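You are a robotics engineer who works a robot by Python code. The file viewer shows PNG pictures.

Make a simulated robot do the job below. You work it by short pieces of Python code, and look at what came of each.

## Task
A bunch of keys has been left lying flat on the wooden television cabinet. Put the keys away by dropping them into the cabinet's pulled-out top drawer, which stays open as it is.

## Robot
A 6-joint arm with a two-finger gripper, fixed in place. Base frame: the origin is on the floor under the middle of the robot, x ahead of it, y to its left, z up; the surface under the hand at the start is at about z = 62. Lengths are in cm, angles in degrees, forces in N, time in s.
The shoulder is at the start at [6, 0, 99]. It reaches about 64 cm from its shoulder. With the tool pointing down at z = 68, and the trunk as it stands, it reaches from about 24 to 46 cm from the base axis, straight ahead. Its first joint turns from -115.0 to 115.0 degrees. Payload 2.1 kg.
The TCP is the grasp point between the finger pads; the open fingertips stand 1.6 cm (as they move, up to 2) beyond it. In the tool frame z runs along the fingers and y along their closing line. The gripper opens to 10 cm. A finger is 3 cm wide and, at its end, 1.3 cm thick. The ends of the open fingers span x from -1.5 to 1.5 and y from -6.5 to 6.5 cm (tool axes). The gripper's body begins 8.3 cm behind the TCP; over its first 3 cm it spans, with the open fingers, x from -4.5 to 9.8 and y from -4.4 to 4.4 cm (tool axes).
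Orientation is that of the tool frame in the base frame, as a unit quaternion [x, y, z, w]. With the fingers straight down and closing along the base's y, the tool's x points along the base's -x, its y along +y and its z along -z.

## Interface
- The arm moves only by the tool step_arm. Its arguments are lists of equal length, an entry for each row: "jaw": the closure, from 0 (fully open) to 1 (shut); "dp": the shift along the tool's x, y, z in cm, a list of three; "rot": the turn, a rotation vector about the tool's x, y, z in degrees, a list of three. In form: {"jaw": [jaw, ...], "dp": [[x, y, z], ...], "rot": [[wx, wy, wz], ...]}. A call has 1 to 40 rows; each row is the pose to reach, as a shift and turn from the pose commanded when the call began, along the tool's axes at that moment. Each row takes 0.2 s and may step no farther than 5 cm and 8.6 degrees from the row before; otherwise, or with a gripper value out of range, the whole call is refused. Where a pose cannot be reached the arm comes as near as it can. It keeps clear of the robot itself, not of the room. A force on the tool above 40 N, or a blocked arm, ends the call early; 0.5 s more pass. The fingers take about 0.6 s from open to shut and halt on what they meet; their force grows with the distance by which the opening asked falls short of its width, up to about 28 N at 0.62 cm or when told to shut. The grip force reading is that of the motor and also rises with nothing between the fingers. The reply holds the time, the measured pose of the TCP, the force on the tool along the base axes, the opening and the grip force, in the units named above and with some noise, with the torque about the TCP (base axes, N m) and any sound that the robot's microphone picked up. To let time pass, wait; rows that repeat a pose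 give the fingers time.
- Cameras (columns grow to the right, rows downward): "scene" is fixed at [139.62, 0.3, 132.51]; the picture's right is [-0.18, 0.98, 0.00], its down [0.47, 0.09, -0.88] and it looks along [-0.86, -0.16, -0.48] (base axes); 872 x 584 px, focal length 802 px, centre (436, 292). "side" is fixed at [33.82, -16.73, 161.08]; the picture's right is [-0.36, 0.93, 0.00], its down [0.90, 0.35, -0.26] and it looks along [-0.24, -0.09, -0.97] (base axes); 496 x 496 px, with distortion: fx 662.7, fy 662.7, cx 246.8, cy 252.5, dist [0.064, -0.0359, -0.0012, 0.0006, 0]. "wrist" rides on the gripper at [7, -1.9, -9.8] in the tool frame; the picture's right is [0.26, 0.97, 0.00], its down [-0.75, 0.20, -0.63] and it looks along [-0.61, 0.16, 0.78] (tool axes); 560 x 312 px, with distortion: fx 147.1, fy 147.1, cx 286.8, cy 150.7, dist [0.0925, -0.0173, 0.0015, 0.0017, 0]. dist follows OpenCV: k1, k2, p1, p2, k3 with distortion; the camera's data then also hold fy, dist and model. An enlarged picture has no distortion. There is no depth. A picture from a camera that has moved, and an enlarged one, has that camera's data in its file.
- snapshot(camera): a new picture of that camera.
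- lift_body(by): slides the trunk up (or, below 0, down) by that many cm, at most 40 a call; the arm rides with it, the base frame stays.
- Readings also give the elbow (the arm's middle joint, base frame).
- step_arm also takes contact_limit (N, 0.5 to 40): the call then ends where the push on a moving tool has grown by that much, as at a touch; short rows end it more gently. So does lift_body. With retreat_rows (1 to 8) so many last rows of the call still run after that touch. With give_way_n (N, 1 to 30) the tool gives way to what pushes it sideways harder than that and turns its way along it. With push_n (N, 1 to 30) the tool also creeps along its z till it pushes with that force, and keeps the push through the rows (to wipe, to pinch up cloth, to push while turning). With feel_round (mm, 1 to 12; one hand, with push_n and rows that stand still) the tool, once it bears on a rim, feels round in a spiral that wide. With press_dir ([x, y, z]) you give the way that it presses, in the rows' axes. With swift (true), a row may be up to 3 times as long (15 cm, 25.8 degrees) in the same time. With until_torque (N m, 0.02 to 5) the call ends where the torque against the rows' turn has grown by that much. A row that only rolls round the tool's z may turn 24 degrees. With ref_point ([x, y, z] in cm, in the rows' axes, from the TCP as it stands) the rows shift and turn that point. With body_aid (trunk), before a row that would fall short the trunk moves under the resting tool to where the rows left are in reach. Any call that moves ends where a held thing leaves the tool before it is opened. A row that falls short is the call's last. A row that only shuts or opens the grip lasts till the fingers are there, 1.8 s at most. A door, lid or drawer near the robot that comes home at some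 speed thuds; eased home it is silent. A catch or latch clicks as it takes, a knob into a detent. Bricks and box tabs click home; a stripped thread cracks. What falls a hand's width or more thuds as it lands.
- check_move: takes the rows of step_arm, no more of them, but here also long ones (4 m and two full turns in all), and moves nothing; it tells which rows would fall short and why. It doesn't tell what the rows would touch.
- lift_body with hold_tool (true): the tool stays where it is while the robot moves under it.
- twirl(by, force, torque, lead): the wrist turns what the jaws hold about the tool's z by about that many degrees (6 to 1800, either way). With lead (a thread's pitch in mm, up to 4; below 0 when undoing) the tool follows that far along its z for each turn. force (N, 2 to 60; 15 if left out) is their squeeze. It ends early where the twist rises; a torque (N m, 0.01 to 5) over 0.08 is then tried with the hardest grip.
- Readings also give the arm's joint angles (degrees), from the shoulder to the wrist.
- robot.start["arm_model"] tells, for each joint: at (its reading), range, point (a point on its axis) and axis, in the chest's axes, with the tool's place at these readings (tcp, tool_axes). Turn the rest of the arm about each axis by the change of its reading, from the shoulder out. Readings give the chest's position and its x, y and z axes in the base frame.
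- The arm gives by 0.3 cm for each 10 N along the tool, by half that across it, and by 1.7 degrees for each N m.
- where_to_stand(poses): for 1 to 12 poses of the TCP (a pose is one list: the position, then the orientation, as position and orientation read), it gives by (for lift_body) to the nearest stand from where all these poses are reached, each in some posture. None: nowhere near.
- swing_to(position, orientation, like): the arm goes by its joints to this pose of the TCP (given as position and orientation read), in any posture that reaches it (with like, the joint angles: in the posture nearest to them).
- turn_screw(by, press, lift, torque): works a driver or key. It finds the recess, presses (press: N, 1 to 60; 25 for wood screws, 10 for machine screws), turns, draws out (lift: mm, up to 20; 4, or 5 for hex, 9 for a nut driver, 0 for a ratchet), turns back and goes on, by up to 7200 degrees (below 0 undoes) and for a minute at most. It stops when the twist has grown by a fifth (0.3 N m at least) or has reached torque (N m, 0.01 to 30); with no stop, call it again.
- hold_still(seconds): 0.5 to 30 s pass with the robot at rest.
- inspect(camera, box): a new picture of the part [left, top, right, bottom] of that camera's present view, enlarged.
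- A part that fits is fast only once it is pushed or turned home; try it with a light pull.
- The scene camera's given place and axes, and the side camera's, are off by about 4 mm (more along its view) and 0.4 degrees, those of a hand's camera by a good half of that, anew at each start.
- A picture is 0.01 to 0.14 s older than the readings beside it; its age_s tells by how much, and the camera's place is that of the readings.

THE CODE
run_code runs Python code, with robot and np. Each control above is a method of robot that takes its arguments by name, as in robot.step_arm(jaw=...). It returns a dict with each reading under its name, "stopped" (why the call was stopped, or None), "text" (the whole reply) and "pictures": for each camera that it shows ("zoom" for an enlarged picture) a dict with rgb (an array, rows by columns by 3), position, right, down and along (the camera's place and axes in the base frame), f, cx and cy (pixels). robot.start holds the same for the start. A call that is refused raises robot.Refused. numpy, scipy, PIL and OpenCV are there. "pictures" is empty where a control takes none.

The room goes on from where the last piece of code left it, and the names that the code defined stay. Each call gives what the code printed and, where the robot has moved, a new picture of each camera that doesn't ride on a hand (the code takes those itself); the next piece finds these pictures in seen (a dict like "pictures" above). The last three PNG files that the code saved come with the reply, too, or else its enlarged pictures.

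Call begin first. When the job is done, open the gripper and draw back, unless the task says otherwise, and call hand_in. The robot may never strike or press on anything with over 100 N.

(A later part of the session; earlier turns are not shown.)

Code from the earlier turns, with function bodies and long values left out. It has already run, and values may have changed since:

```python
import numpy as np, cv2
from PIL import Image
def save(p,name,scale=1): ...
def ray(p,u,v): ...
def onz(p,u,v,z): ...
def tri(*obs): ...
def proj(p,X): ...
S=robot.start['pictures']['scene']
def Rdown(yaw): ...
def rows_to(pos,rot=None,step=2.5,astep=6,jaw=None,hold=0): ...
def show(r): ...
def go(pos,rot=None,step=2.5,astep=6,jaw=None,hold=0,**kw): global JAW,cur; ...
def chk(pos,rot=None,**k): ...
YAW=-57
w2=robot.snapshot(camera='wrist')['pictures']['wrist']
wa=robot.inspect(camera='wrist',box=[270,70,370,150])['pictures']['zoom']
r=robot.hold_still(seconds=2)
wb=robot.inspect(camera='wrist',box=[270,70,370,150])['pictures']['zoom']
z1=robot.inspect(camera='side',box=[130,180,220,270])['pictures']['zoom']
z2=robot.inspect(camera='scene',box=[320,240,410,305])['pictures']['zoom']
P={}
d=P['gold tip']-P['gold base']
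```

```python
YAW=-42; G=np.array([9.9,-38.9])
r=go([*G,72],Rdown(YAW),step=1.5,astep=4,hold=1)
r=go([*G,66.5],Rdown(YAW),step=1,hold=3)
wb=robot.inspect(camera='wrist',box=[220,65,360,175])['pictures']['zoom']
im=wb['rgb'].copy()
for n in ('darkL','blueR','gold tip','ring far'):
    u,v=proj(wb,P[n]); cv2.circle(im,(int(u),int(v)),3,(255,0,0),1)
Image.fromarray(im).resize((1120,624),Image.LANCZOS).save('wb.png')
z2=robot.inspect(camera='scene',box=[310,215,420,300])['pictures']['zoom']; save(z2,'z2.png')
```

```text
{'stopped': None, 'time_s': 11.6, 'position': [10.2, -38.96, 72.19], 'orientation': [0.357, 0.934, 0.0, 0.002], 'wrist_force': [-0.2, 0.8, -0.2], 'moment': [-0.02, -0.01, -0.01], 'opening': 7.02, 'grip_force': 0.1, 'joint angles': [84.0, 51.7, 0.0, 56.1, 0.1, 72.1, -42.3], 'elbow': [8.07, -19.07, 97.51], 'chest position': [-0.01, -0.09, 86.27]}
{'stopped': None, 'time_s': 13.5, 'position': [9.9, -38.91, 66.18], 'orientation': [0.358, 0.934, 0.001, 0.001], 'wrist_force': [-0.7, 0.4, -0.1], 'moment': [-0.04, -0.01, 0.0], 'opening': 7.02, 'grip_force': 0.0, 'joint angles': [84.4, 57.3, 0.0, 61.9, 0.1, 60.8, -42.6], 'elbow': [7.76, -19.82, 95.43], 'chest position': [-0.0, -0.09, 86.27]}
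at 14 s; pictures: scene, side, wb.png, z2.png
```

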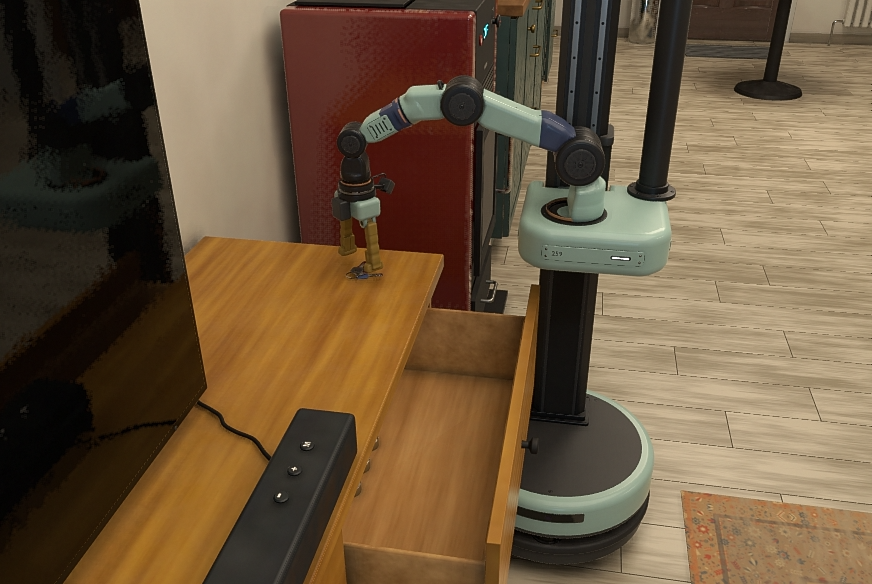

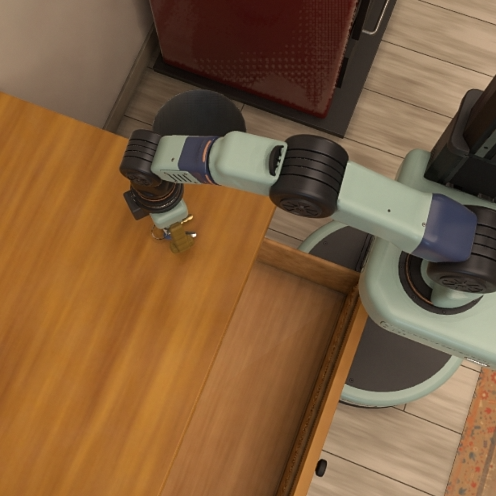

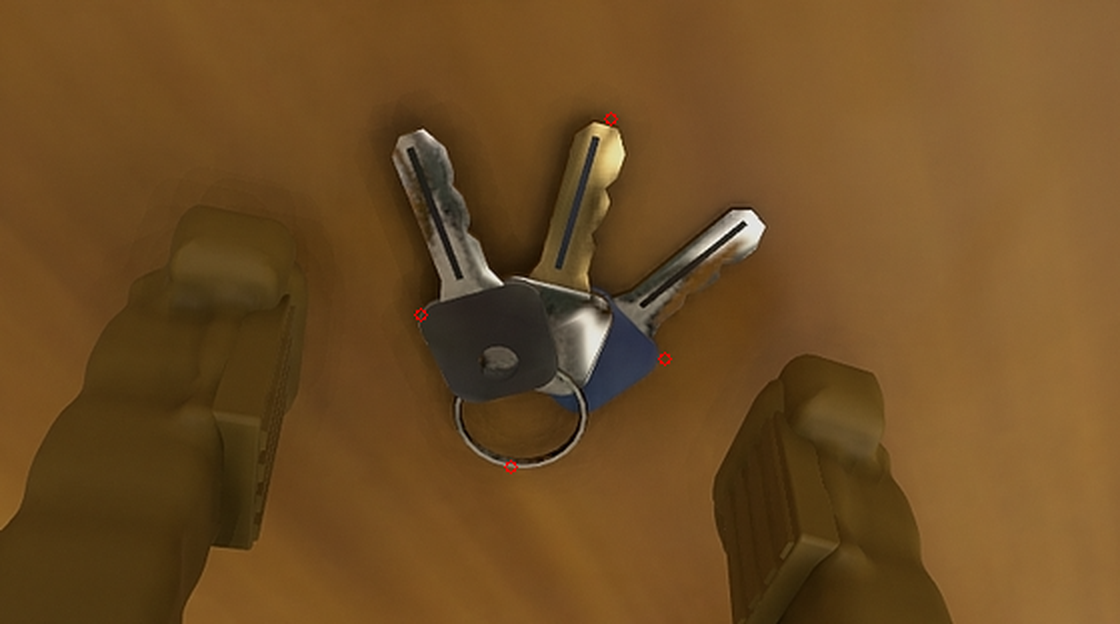

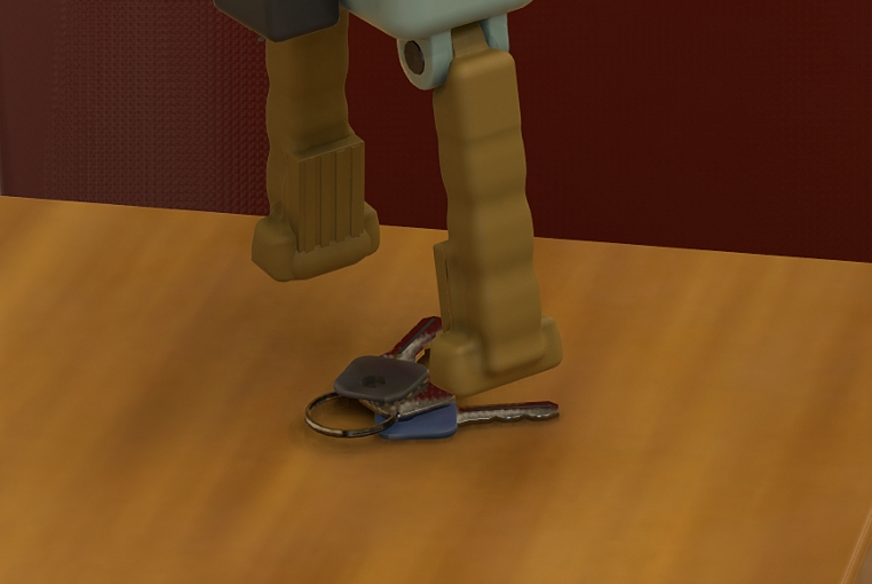

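```python
G=np.array([9.95,-39.0])
r=go([*G,63.4],Rdown(YAW),step=0.15,contact_limit=3)
print(r['text'])
wb=robot.inspect(camera='wrist',box=[220,85,360,195])['pictures']['zoom']; save(wb,'wb.png',2)
z2=robot.inspect(camera='scene',box=[320,235,410,300])['pictures']['zoom']; save(z2,'z2.png')
```

```text
{'stopped': "stopped in row 18: the force on the tool changed by as much as was asked; the commanded pose now lies on the row's line, as far along as the tool got", 'time_s': 17.7, 'position': [9.82, -38.85, 63.91], 'orientation': [0.358, 0.934, 0.001, 0.001], 'wrist_force': [0.5, 0.8, 0.4], 'moment': [-0.03, 0.01, 0.03], 'opening': 7.02, 'grip_force': 0.0, 'joint angles': [84.3, 60.7, 0.0, 61.9, 0.1, 57.4, -42.5], 'elbow': [7.8, -20.46, 94.28], 'chest position': [-0.0, -0.08, 86.27]}
time_s: 17.7
position: [9.82, -38.85, 63.91]
orientation: [0.358, 0.934, 0.001, 0.001]
wrist_force: [0.5, 0.8, 0.4]
moment: [-0.03, 0.01, 0.03]
opening: 7.02
grip_force: 0.0
joint angles: [84.3, 60.7, 0.0, 61.9, 0.1, 57.4, -42.5]
elbow: [7.8, -20.46, 94.28]
joints allow a turn about the tool's z of: [210.0, -130.0]
trunk travel left (down, up): [-49.7, 49.3]
chest position: [-0.0, -0.08, 86.27]
chest axes: [[1.0, 0.0, 0.0], [0.0, 1.0, 0.0], [0.0, 0.0, 1.0]]
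stopped in row 18: the force on the tool changed by as much as was asked; the commanded pose now lies on the row's line, as far along as the tool got
at 18 s; pictures: scene, side, wb.png, z2.png
```

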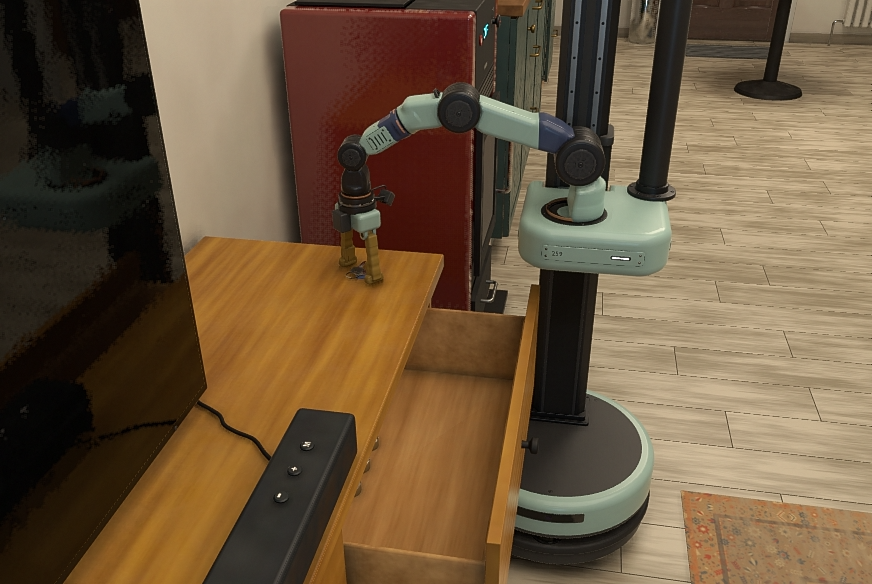

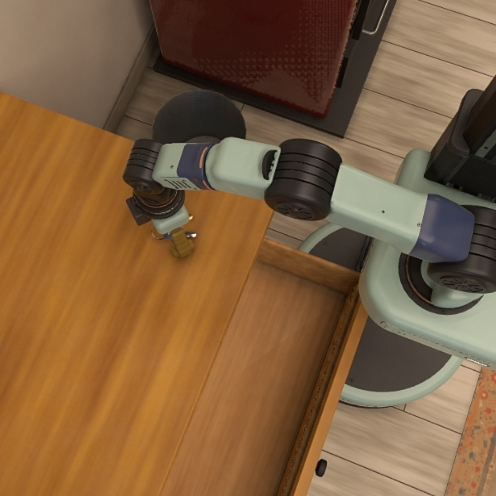

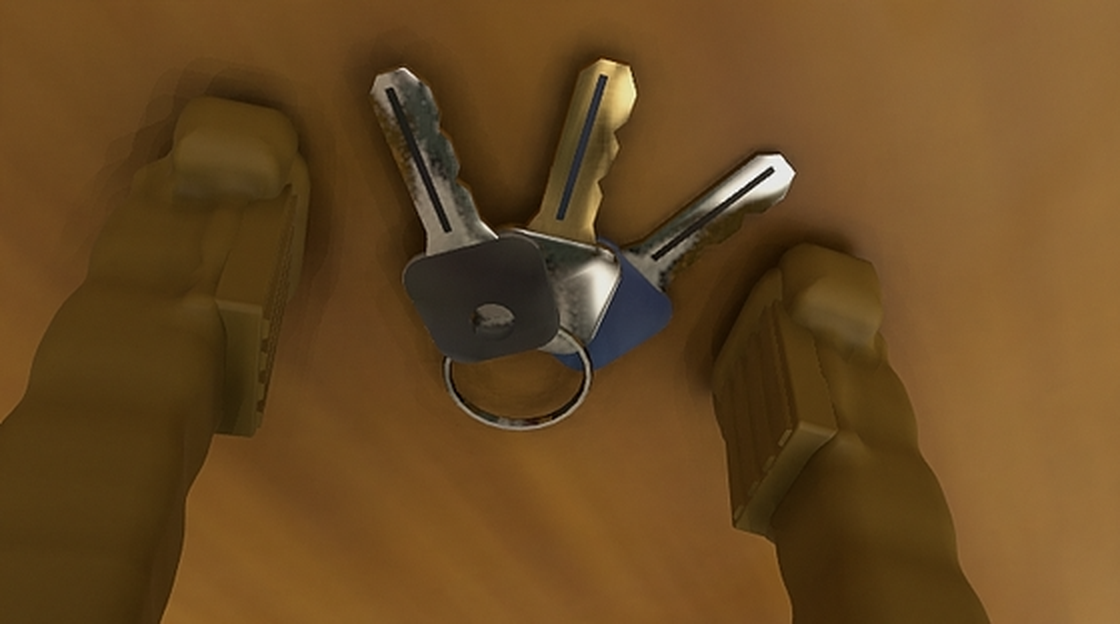

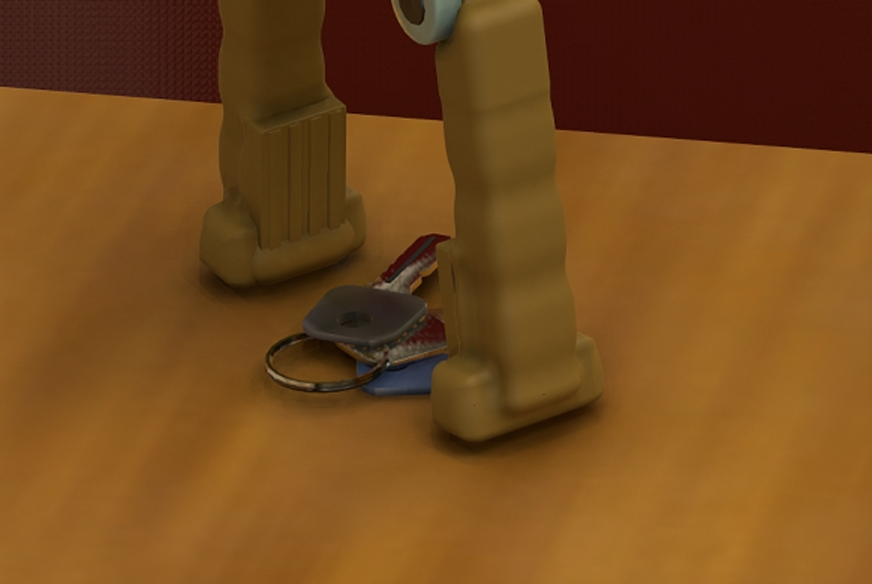

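```python
js=list(np.linspace(0.35,0.62,8))+[0.7,0.8,0.8,0.8]
r=robot.step_arm(jaw=[float(j) for j in js],dp=[[0,0,-0.04]]*len(js),rot=[[0,0,0]]*len(js)); cur=r; JAW=0.8; show(r)
wb=robot.inspect(camera='wrist',box=[220,85,360,195])['pictures']['zoom']; save(wb,'wb.png',2)
z2=robot.inspect(camera='scene',box=[320,235,410,300])['pictures']['zoom']; save(z2,'z2.png')
```

```text
{'stopped': None, 'time_s': 30.4, 'position': [9.74, -39.03, 64.34], 'orientation': [0.357, 0.934, -0.003, 0.002], 'wrist_force': [-0.2, 0.9, 8.3], 'moment': [-0.1, -0.05, -0.03], 'opening': 1.83, 'grip_force': 0.0, 'joint angles': [84.5, 60.3, 0.0, 61.7, 0.1, 57.8, -42.6], 'elbow': [7.74, -20.42, 94.46], 'chest position': [-0.04, 0.14, 86.25]}
at 30 s; pictures: scene, side, wb.png, z2.png
```

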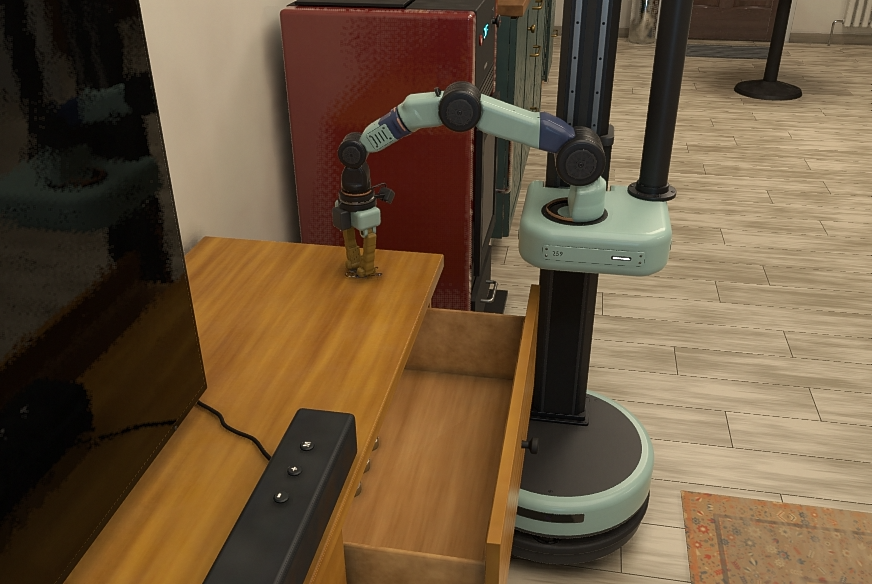

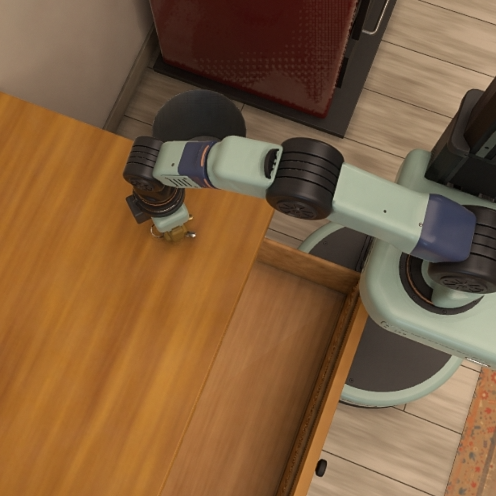

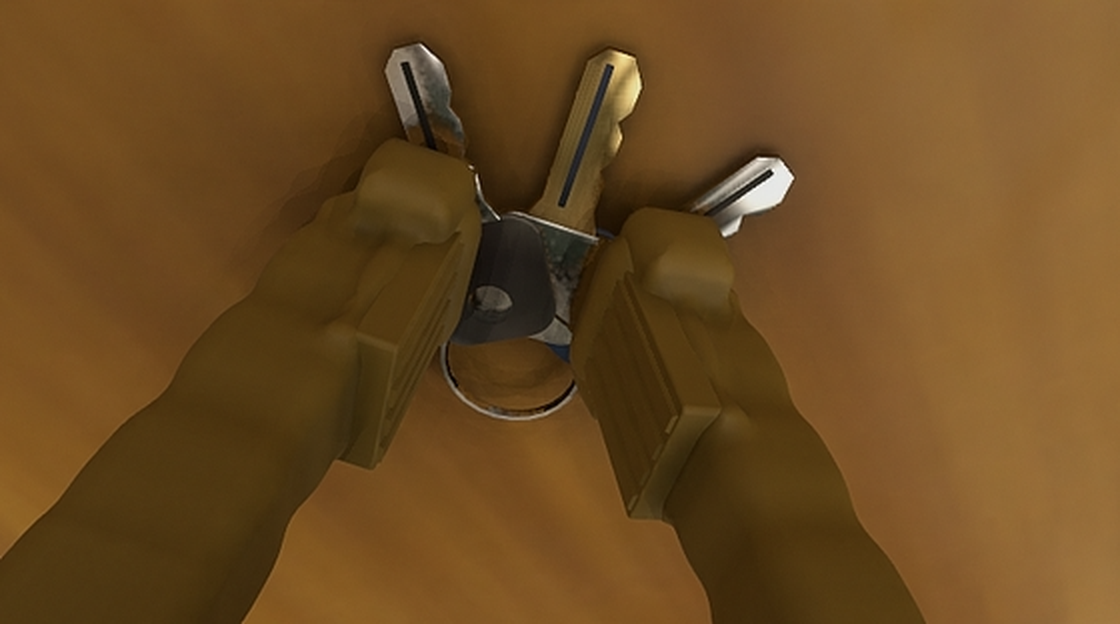

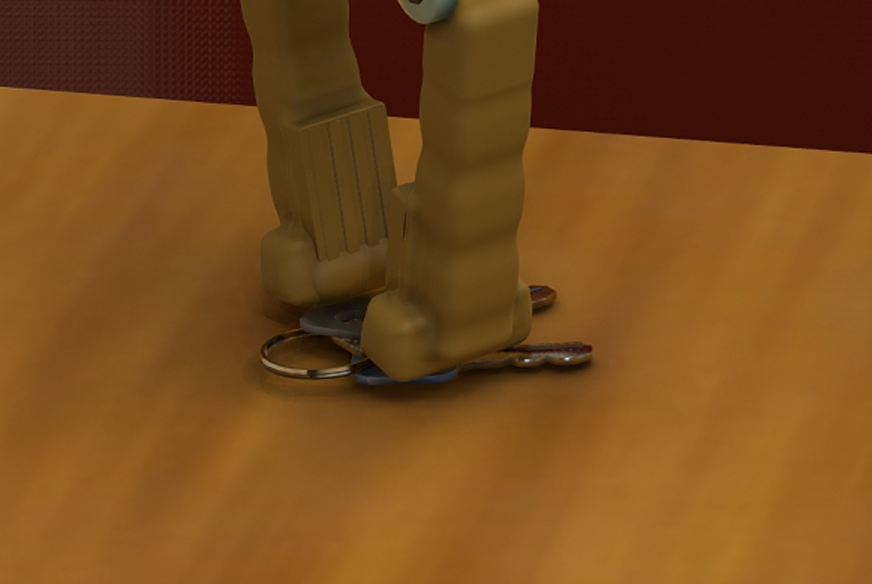

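```python
r=robot.step_arm(jaw=[0.8]*6,dp=[[0,0,-z] for z in (0.3,0.6,1,1.5,2.5,3.5)],rot=[[0,0,0]]*6); cur=r; show(r)
wb=robot.inspect(camera='wrist',box=[220,65,360,175])['pictures']['zoom']; save(wb,'wb.png',2)
r=go([14,-36,71],Rdown(-15),step=1.5,astep=5,hold=2)
tiles=[]
for j in (0.8,0.56,0.3):
    r=robot.step_arm(jaw=[j],dp=[[0,0,0]],rot=[[0,0,0]]); cur=r; JAW=j
    u,v=proj(S,np.array(cur['position'])+[0,0,2])
    z=robot.inspect(camera='scene',box=[int(u-50),int(v-35),int(u+50),int(v+35)])['pictures']['zoom']
    tiles.append(z['rgb'][:,100:-100]); print(r['opening'])
Image.fromarray(np.hstack(tiles)).save('fing.png')
```

```text
{'stopped': None, 'time_s': 32.1, 'position': [9.84, -38.87, 67.58], 'orientation': [0.357, 0.934, 0.0, 0.0], 'wrist_force': [0.1, 0.3, 0.7], 'moment': [-0.01, 0.0, 0.01], 'opening': 1.9, 'grip_force': 0.0, 'joint angles': [84.5, 56.0, 0.0, 60.9, 0.1, 63.2, -42.6], 'elbow': [7.96, -19.65, 95.97], 'chest position': [0.03, 0.02, 86.19]}
{'stopped': None, 'time_s': 33.8, 'position': [14.01, -36.12, 70.89], 'orientation': [0.132, 0.991, -0.001, 0.001], 'wrist_force': [0.6, -0.1, -0.1], 'moment': [0.01, 0.0, 0.01], 'opening': 1.9, 'grip_force': 0.0, 'joint angles': [77.5, 45.3, 0.0, 72.1, 0.1, 62.5, -62.3], 'elbow': [9.91, -17.04, 99.33], 'chest position': [0.02, 0.02, 86.19]}
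1.9
4.44
7.01
at 36 s; pictures: scene, side, wb.png
```

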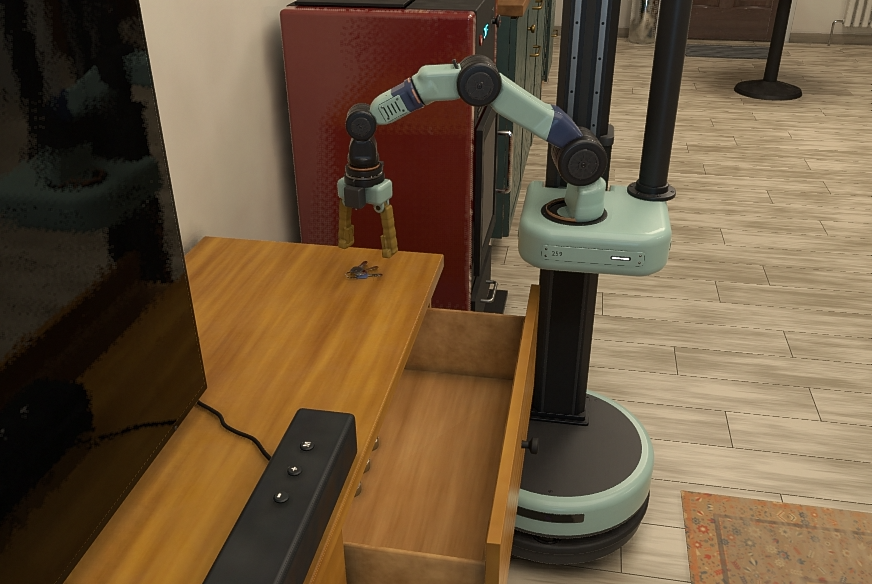

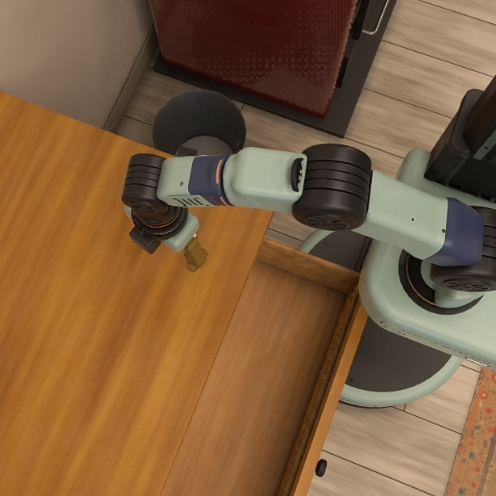

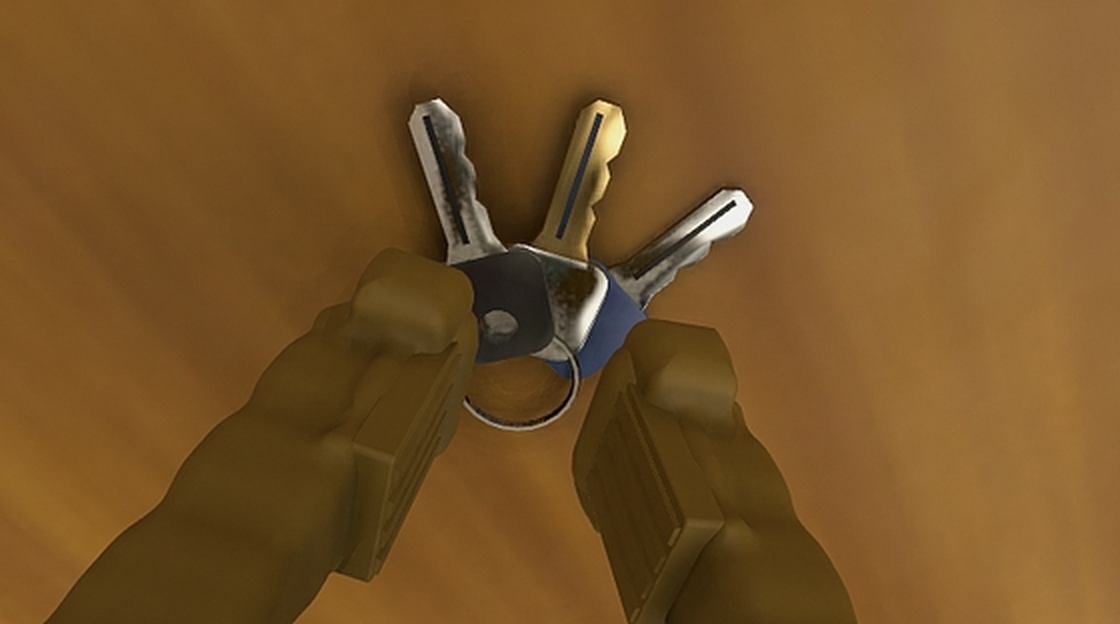

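View /workdir/runs/start0/fing.png

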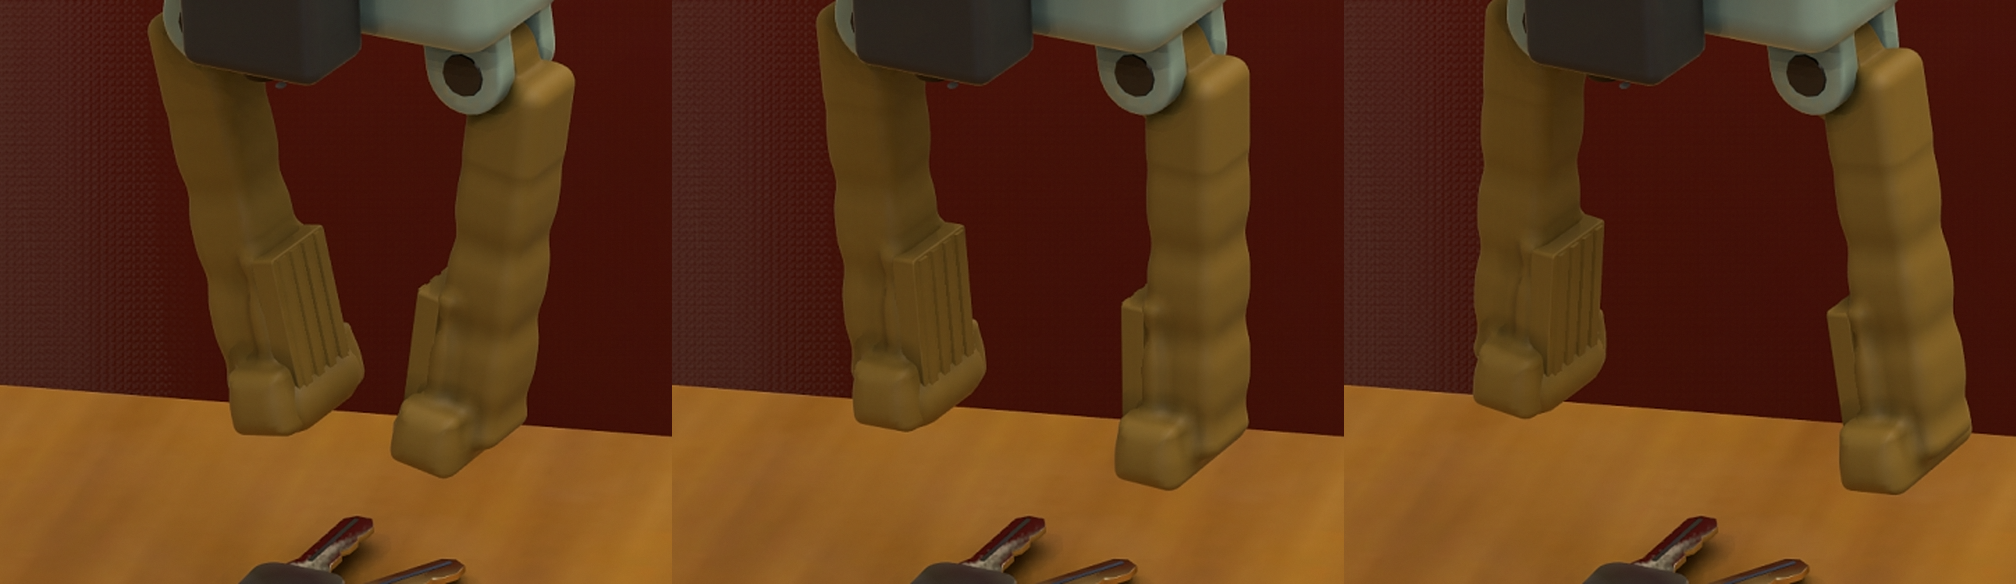

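```python
r=go([20,-35,70],Rdown(16),step=1.5,astep=5,hold=2)
tiles=[];H={}
for j in (0.3,0.43,0.56,0.75):
    r=robot.step_arm(jaw=[j],dp=[[0,0,0]],rot=[[0,0,0]]); cur=r; JAW=j
    go([20,-35,65],Rdown(16),step=1.5,hold=2)
    r=go([20,-35,63.2],Rdown(16),step=0.08,contact_limit=2.5)
    H[j]=(r['opening'],r['position'][2],r['wrist_force'][2])
    u,v=proj(S,np.array(cur['position'])+[0,0,0])
    z=robot.inspect(camera='scene',box=[int(u-40),int(v-26),int(u+40),int(v+26)])['pictures']['zoom']
    tiles.append(z['rgb'])
    go([20,-35,65.5],Rdown(16),step=1,hold=1)
print(H)
Image.fromarray(np.vstack([np.hstack(tiles[:2]),np.hstack(tiles[2:])])).save('fing.png')
```

```text
{'stopped': None, 'time_s': 37.6, 'position': [20.02, -34.94, 69.85], 'orientation': [-0.139, 0.99, -0.001, -0.003], 'wrist_force': [0.2, 0.5, 0.6], 'moment': [0.0, -0.01, 0.03], 'opening': 7.06, 'grip_force': 0.1, 'joint angles': [67.9, 48.6, 0.0, 68.4, -0.4, 63.1, -83.8], 'elbow': [12.83, -16.83, 98.27], 'chest position': [0.03, 0.02, 86.19]}
{'stopped': None, 'time_s': 39.2, 'position': [20.0, -34.95, 65.09], 'orientation': [-0.141, 0.99, 0.001, 0.002], 'wrist_force': [0.4, 0.4, 0.0], 'moment': [-0.03, 0.0, -0.04], 'opening': 7.06, 'grip_force': 0.0, 'joint angles': [68.4, 55.0, 0.0, 70.2, 0.3, 55.0, -84.7], 'elbow': [13.17, -18.18, 96.21], 'chest position': [0.03, 0.03, 86.19]}
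{'stopped': "stopped in row 19: the force on the tool changed by as much as was asked; the commanded pose now lies on the row's line, as far along as the tool got", 'time_s': 43.4, 'position': [20.05, -34.97, 63.83], 'orientation': [-0.141, 0.99, 0.0, 0.002], 'wrist_force': [0.3, -0.7, -0.5], 'moment': [-0.02, -0.01, -0.01], 'opening': 7.06, 'grip_force': 0.2, 'joint angles': [68.3, 56.8, 0.0, 70.2, 0.3, 53.1, -84.7], 'elbow': [13.44, -18.53, 95.81], 'chest position': [0.03, 0.03, 86.19]}
{'stopped': None, 'time_s': 44.3, 'position': [19.85, -34.96, 65.63], 'orientation': [-0.137, 0.991, 0.001, -0.003], 'wrist_force': [0.2, -0.6, 0.3], 'moment': [0.0, 0.0, 0.03], 'opening': 7.06, 'grip_force': 0.0, 'joint angles': [68.1, 54.1, 0.0, 70.5, -0.3, 55.6, -83.6], 'elbow': [13.29, -18.34, 96.51], 'chest position': [0.02, 0.02, 86.19]}
{'stopped': None, 'time_s': 45.9, 'position': [19.9, -35.03, 64.89], 'orientation': [-0.141, 0.99, 0.002, 0.001], 'wrist_force': [0.4, -0.3, 0.7], 'moment': [-0.01, 0.0, 0.01], 'opening': 5.72, 'grip_force': 0.0, 'joint angles': [68.3, 55.4, 0.0, 70.0, 0.3, 54.8, -84.7], 'elbow': [13.3, -18.07, 96.18], 'chest position': [0.03, 0.02, 86.19]}
{'stopped': "stopped in row 16: the force on the tool changed by as much as was asked; the commanded pose now lies on the row's line, as far along as the tool got", 'time_s': 49.6, 'position': [20.25, -35.1, 63.97], 'orientation': [-0.141, 0.99, 0.001, 0.001], 'wrist_force': [-0.4, -0.1, 0.1], 'moment': [-0.04, 0.0, 0.0], 'opening': 5.72, 'grip_force': 0.3, 'joint angles': [68.0, 56.9, 0.0, 69.8, 0.3, 53.4, -84.4], 'elbow': [13.52, -18.49, 95.63], 'chest position': [0.03, 0.03, 86.19]}
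{'stopped': None, 'time_s': 50.5, 'position': [19.97, -35.09, 65.54], 'orientation': [-0.136, 0.991, 0.0, -0.003], 'wrist_force': [-0.2, -0.6, -0.3], 'moment': [0.06, -0.04, -0.01], 'opening': 5.72, 'grip_force': 0.0, 'joint angles': [68.0, 54.1, 0.0, 70.7, -0.3, 55.2, -83.6], 'elbow': [13.31, -18.18, 96.62], 'chest position': [0.04, 0.03, 86.19]}
{'stopped': None, 'time_s': 51.9, 'position': [20.13, -34.81, 65.05], 'orientation': [-0.136, 0.991, -0.001, 0.003], 'wrist_force': [0.2, 0.6, 0.2], 'moment': [0.0, -0.03, -0.02], 'opening': 4.41, 'grip_force': 0.1, 'joint angles': [68.1, 54.5, 0.0, 71.8, 0.3, 53.7, -84.0], 'elbow': [13.2, -18.21, 96.53], 'chest position': [0.03, 0.03, 86.19]}
{'stopped': "stopped in row 16: the force on the tool changed by as much as was asked; the commanded pose now lies on the row's line, as far along as the tool got", 'time_s': 55.7, 'position': [19.96, -34.95, 63.97], 'orientation': [-0.141, 0.99, 0.001, 0.001], 'wrist_force': [-0.2, 0.0, 0.0], 'moment': [-0.01, -0.01, 0.01], 'opening': 4.41, 'grip_force': 0.1, 'joint angles': [68.4, 56.1, 0.0, 71.5, 0.3, 52.4, -84.9], 'elbow': [13.31, -18.37, 96.03], 'chest position': [0.03, 0.03, 86.19]}
{'stopped': None, 'time_s': 56.4, 'position': [19.9, -34.89, 65.61], 'orientation': [-0.141, 0.99, -0.001, -0.002], 'wrist_force': [-0.4, 0.1, -0.3], 'moment': [-0.01, -0.01, 0.01], 'opening': 4.41, 'grip_force': 0.1, 'joint angles': [68.1, 53.8, 0.0, 71.1, -0.3, 55.1, -84.2], 'elbow': [13.09, -18.01, 96.65], 'chest position': [0.03, 0.02, 86.19]}
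{'stopped': None, 'time_s': 57.9, 'position': [20.02, -34.96, 65.17], 'orientation': [-0.137, 0.991, -0.001, 0.002], 'wrist_force': [0.5, 0.4, -0.2], 'moment': [0.02, 0.01, 0.0], 'opening': 2.51, 'grip_force': 0.1, 'joint angles': [68.3, 54.9, 0.0, 70.7, 0.3, 54.3, -84.2], 'elbow': [13.44, -18.15, 96.26], 'chest position': [0.03, 0.03, 86.19]}
{'stopped': "stopped in row 16: the force on the tool changed by as much as was asked; the commanded pose now lies on the row's line, as far along as the tool got", 'time_s': 61.6, 'position': [20.09, -35.17, 63.94], 'orientation': [-0.137, 0.991, -0.001, 0.002], 'wrist_force': [-0.6, 0.2, 0.4], 'moment': [-0.01, 0.0, 0.01], 'opening': 2.51, 'grip_force': 0.0, 'joint angles': [68.4, 56.8, 0.0, 70.2, 0.3, 52.9, -84.3], 'elbow': [13.58, -18.71, 95.66], 'chest position': [0.03, 0.03, 86.19]}
{'stopped': None, 'time_s': 62.2, 'position': [19.8, -34.99, 65.32], 'orientation': [-0.141, 0.99, -0.001, -0.002], 'wrist_force': [-0.6, -0.2, -0.1], 'moment': [0.0, -0.07, -0.01], 'opening': 2.51, 'grip_force': 0.0, 'joint angles': [68.1, 54.1, 0.0, 71.2, -0.3, 54.7, -84.2], 'elbow': [13.35, -18.33, 96.65], 'chest position': [0.02, 0.03, 86.19]}
{0.3: (7.06, 63.83, -0.5), 0.43: (5.72, 63.97, 0.1), 0.56: (4.41, 63.97, 0.0), 0.75: (2.51, 63.94, 0.4)}
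at 62 s; pictures: scene, side, fing.png
```

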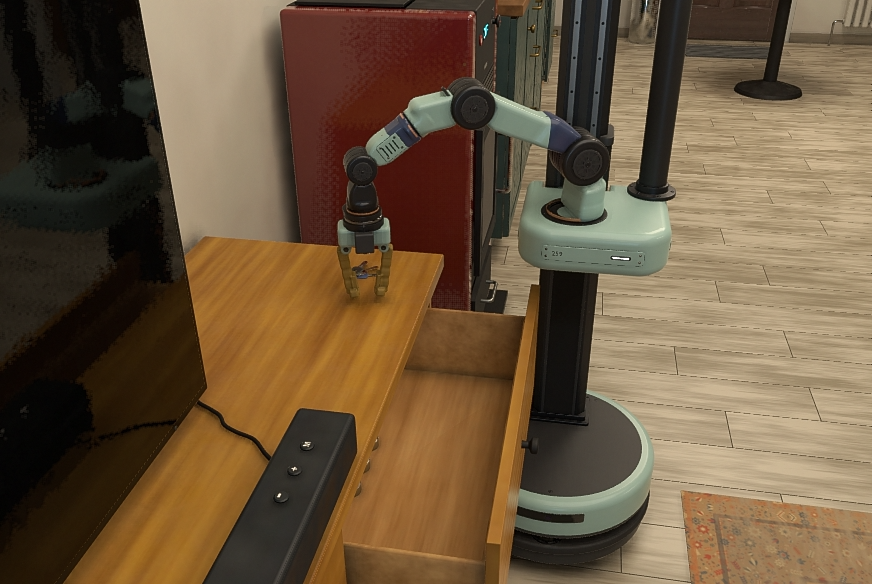

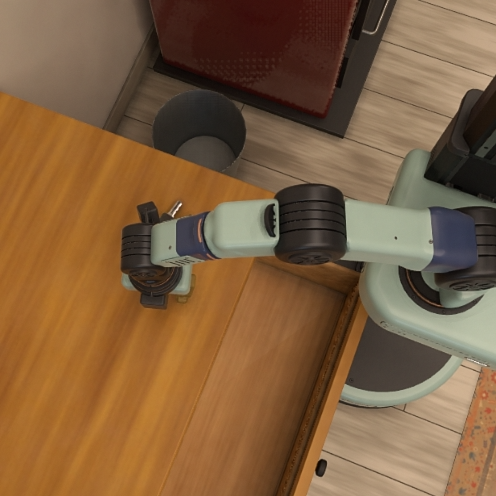

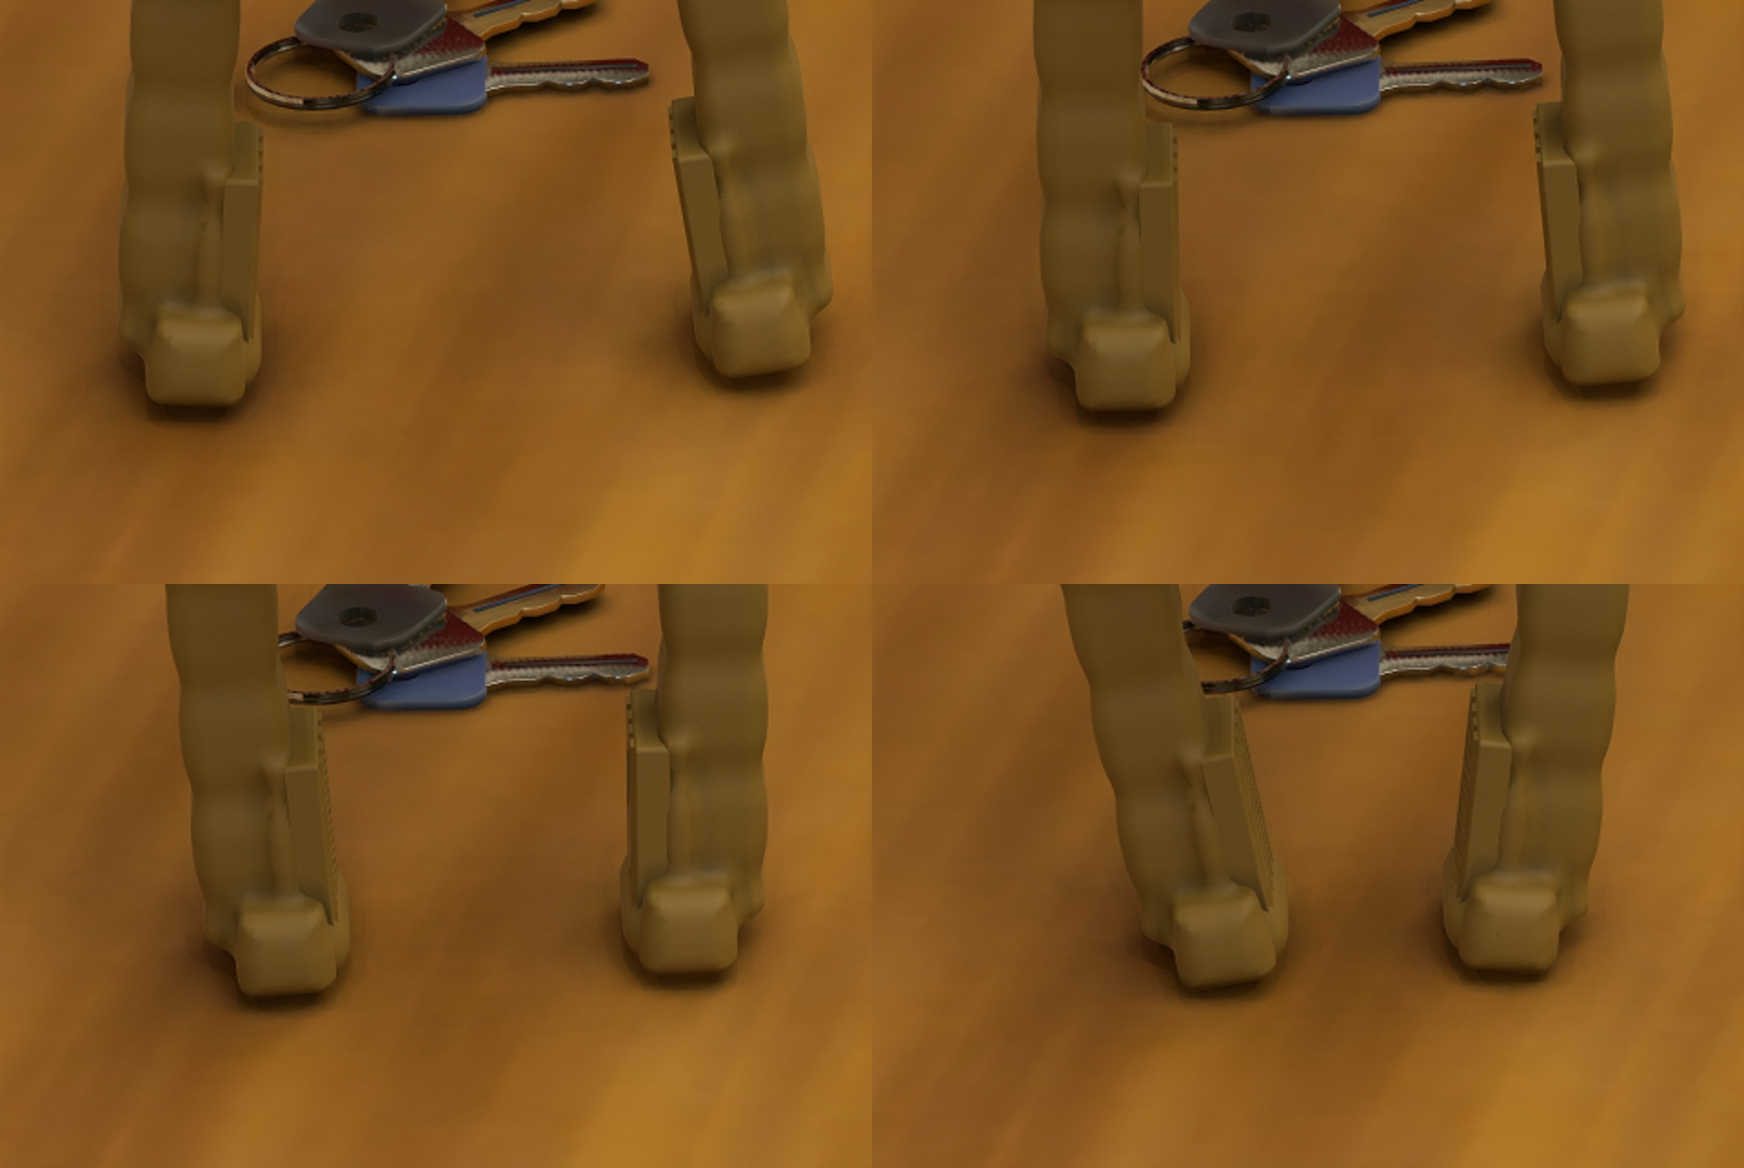

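View /workdir/runs/start0/fing.png

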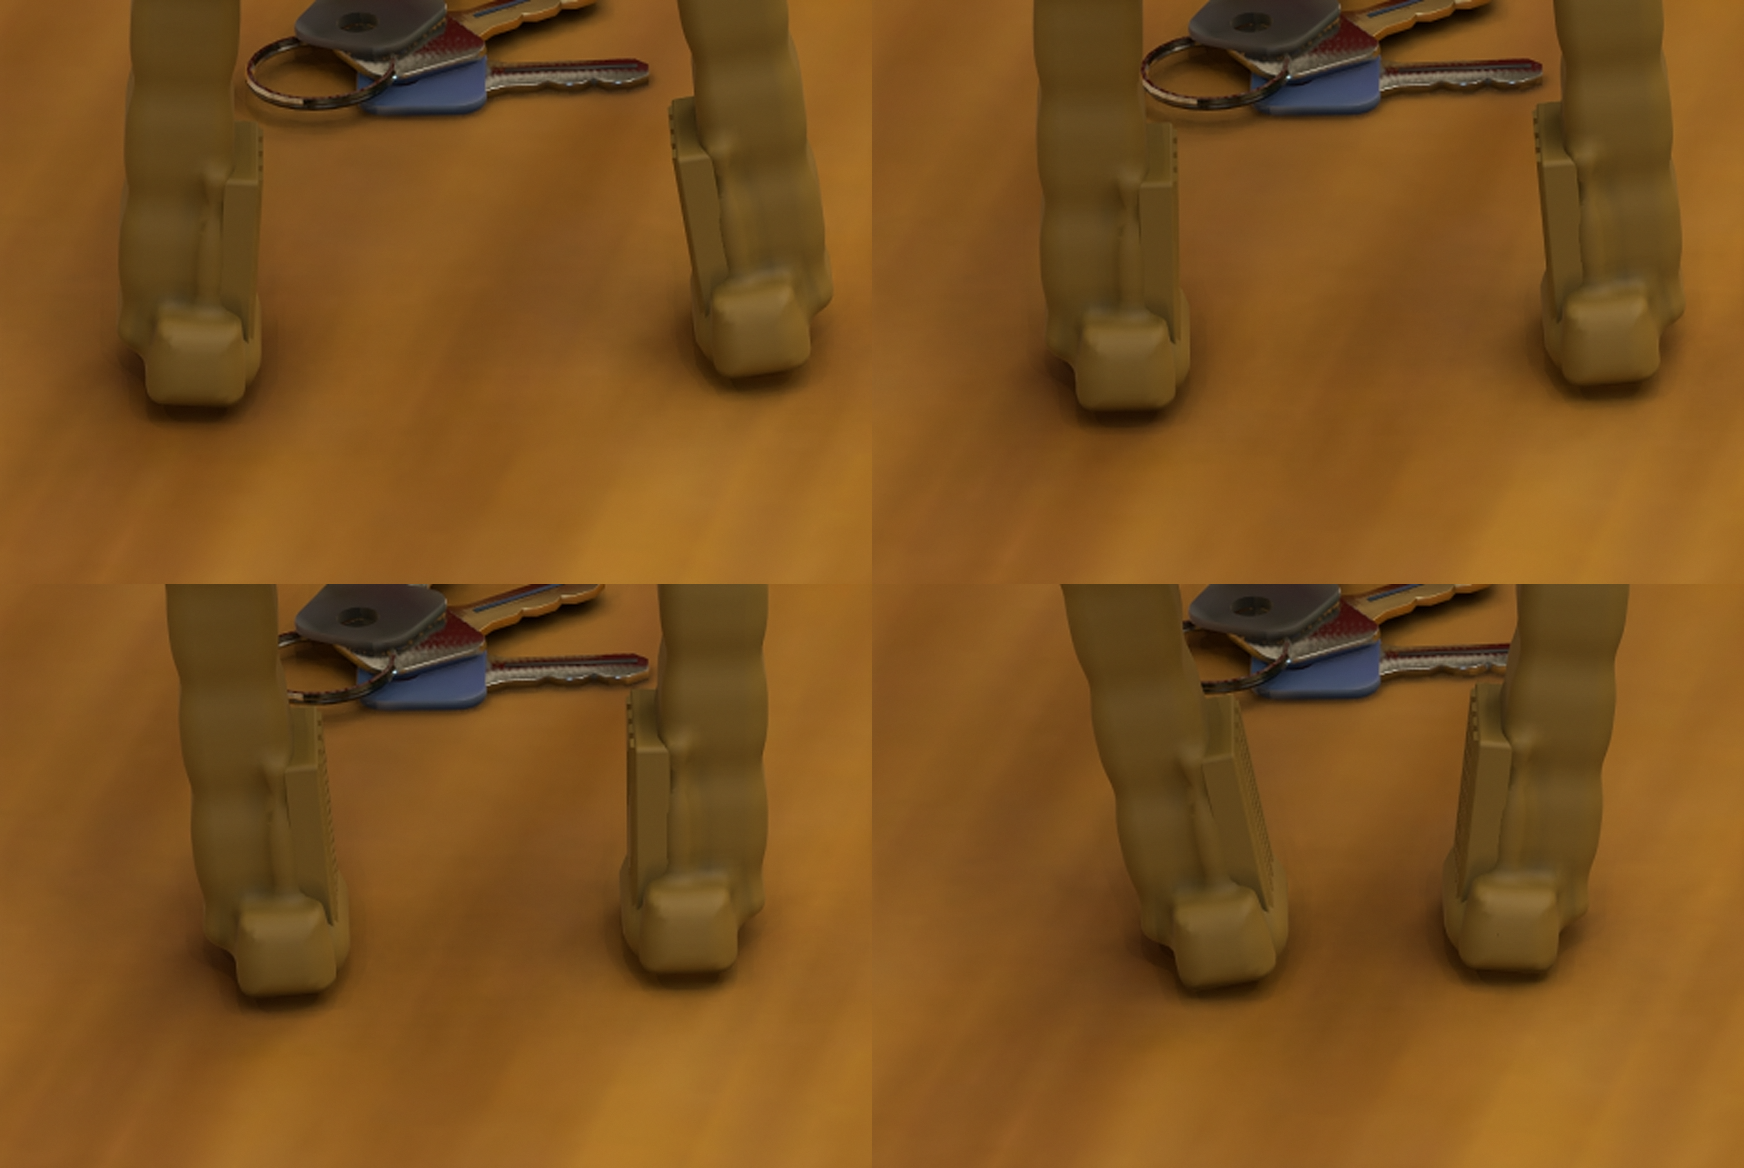

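```python
r=go([20,-35,70],Rdown(16),step=1.5,jaw=0.12,hold=1)
YAW=66
r=go([9.3,-39,68],Rdown(YAW),step=1.5,astep=6,hold=3)
wb=robot.inspect(camera='wrist',box=[235,75,345,150])['pictures']['zoom']; save(wb,'wb.png',2)
z2=robot.inspect(camera='scene',box=[320,235,410,300])['pictures']['zoom']; save(z2,'z2.png')
```

```text
{'stopped': None, 'time_s': 63.4, 'position': [20.07, -35.2, 70.19], 'orientation': [-0.14, 0.99, 0.001, -0.001], 'wrist_force': [0.0, -0.1, 0.0], 'moment': [0.0, -0.04, -0.01], 'opening': 8.81, 'grip_force': 0.1, 'joint angles': [67.9, 49.0, 0.0, 66.8, -0.2, 64.5, -84.1], 'elbow': [12.78, -16.99, 98.22], 'chest position': [0.02, 0.03, 86.19]}
{'stopped': None, 'time_s': 65.9, 'position': [9.36, -38.67, 68.01], 'orientation': [-0.545, 0.838, 0.001, 0.0], 'wrist_force': [0.0, 1.3, -0.5], 'moment': [0.03, -0.03, -0.04], 'opening': 8.81, 'grip_force': 0.1, 'joint angles': [85.1, 54.6, 0.0, 62.4, -0.1, 63.1, -151.2], 'elbow': [7.49, -19.31, 96.74], 'chest position': [0.03, 0.02, 86.19]}
at 66 s; pictures: scene, side, wb.png, z2.png
```

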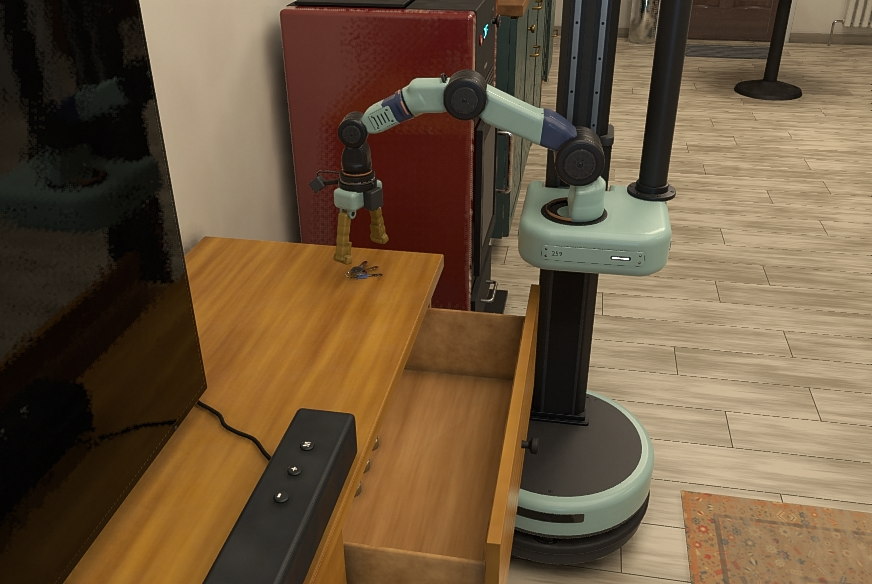

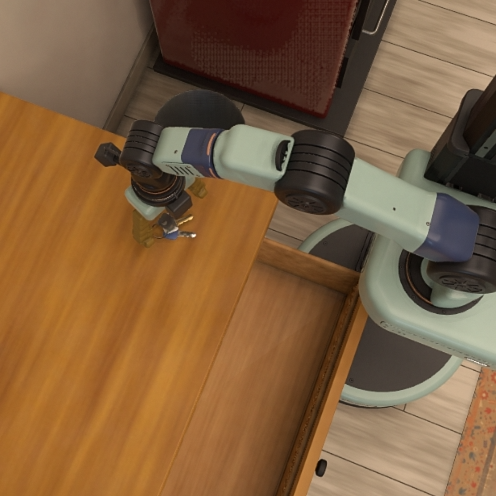

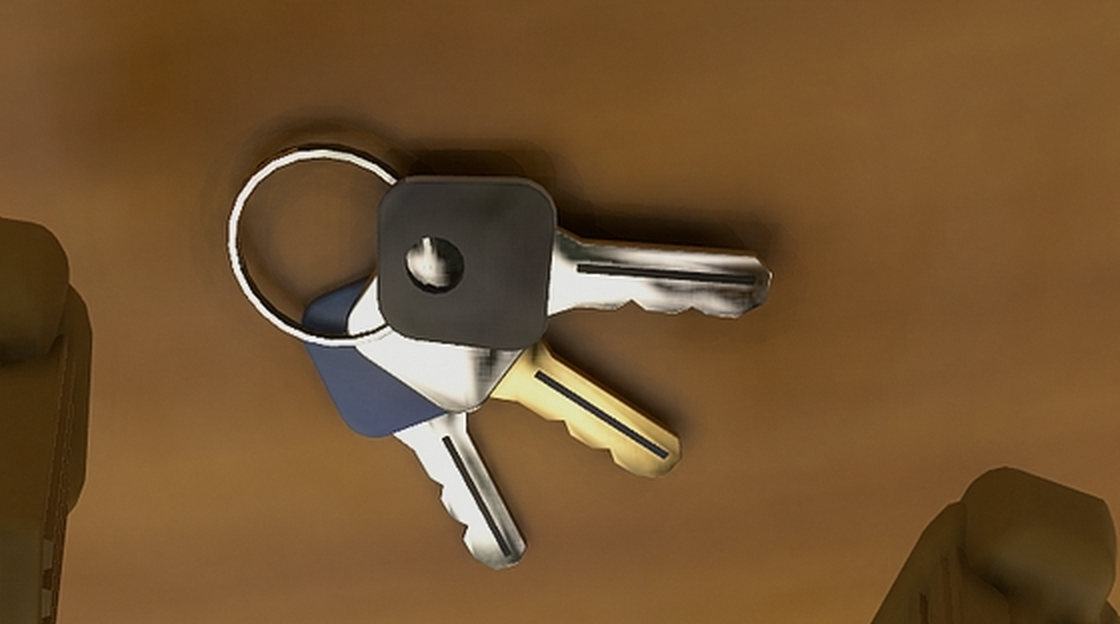

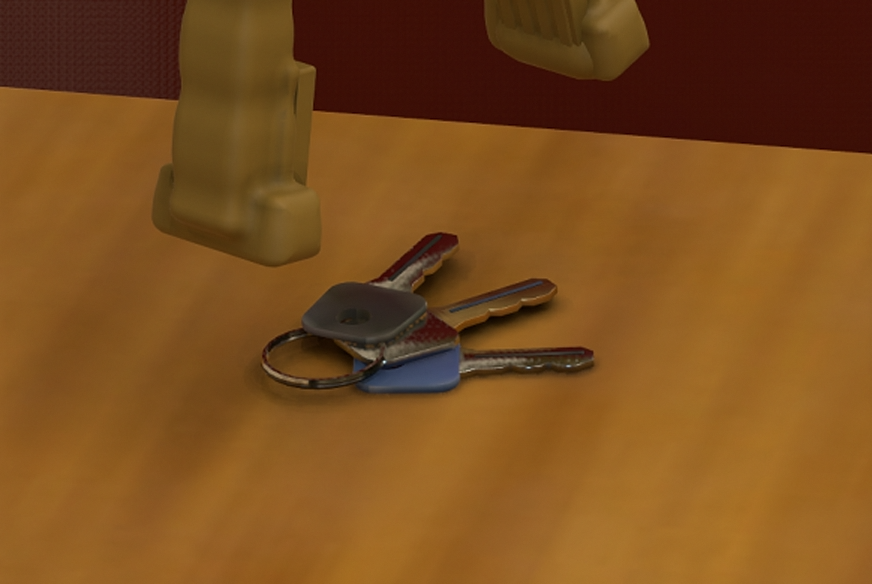

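```python
def W(u,v,z): return onz(wb,u/2,v/2,z)
dt=W(772,280,62.7); gt=W(674,466,62.45); bt=W(514,565,62.2)
ring=np.array([W(u,v,62.45)[:2] for u,v in [(229,240),(262,166),(325,147),(385,165),(255,315),(325,348),(236,205)]])
A=np.c_[2*ring,np.ones(len(ring))]; s=np.linalg.lstsq(A,(ring**2).sum(1),rcond=None)[0]; rc=s[:2]; rr=np.sqrt(s[2]+rc@rc)
print(dt,gt,bt,rc,rr)
t=(gt-dt)[:2]; print('tip sep',np.linalg.norm(t)); t/=np.linalg.norm(t)
n=np.array([-t[1],t[0]]); mid=(gt+dt)[:2]/2
if n@(mid-rc)<0:n=-n
print('dir',np.degrees(np.arctan2(n[1],n[0])),'len',n@(mid-rc)+rr,'lat off',t@(mid-rc))
G=(mid+rc-rr*n)/2; print(G)
```

```text
[  6.09 -38.98  62.7 ] [  7.53 -36.29  62.45] [ 10.1  -34.75  62.2 ] [ 11.51 -40.07] 1.3326141616975604
tip sep 3.055957645206718
dir 151.8161037308784 len 6.6222957119544015 lat off -0.07871169277321034
[  9.75 -39.17]
at 66 s; pictures: none, as the robot has not moved
```

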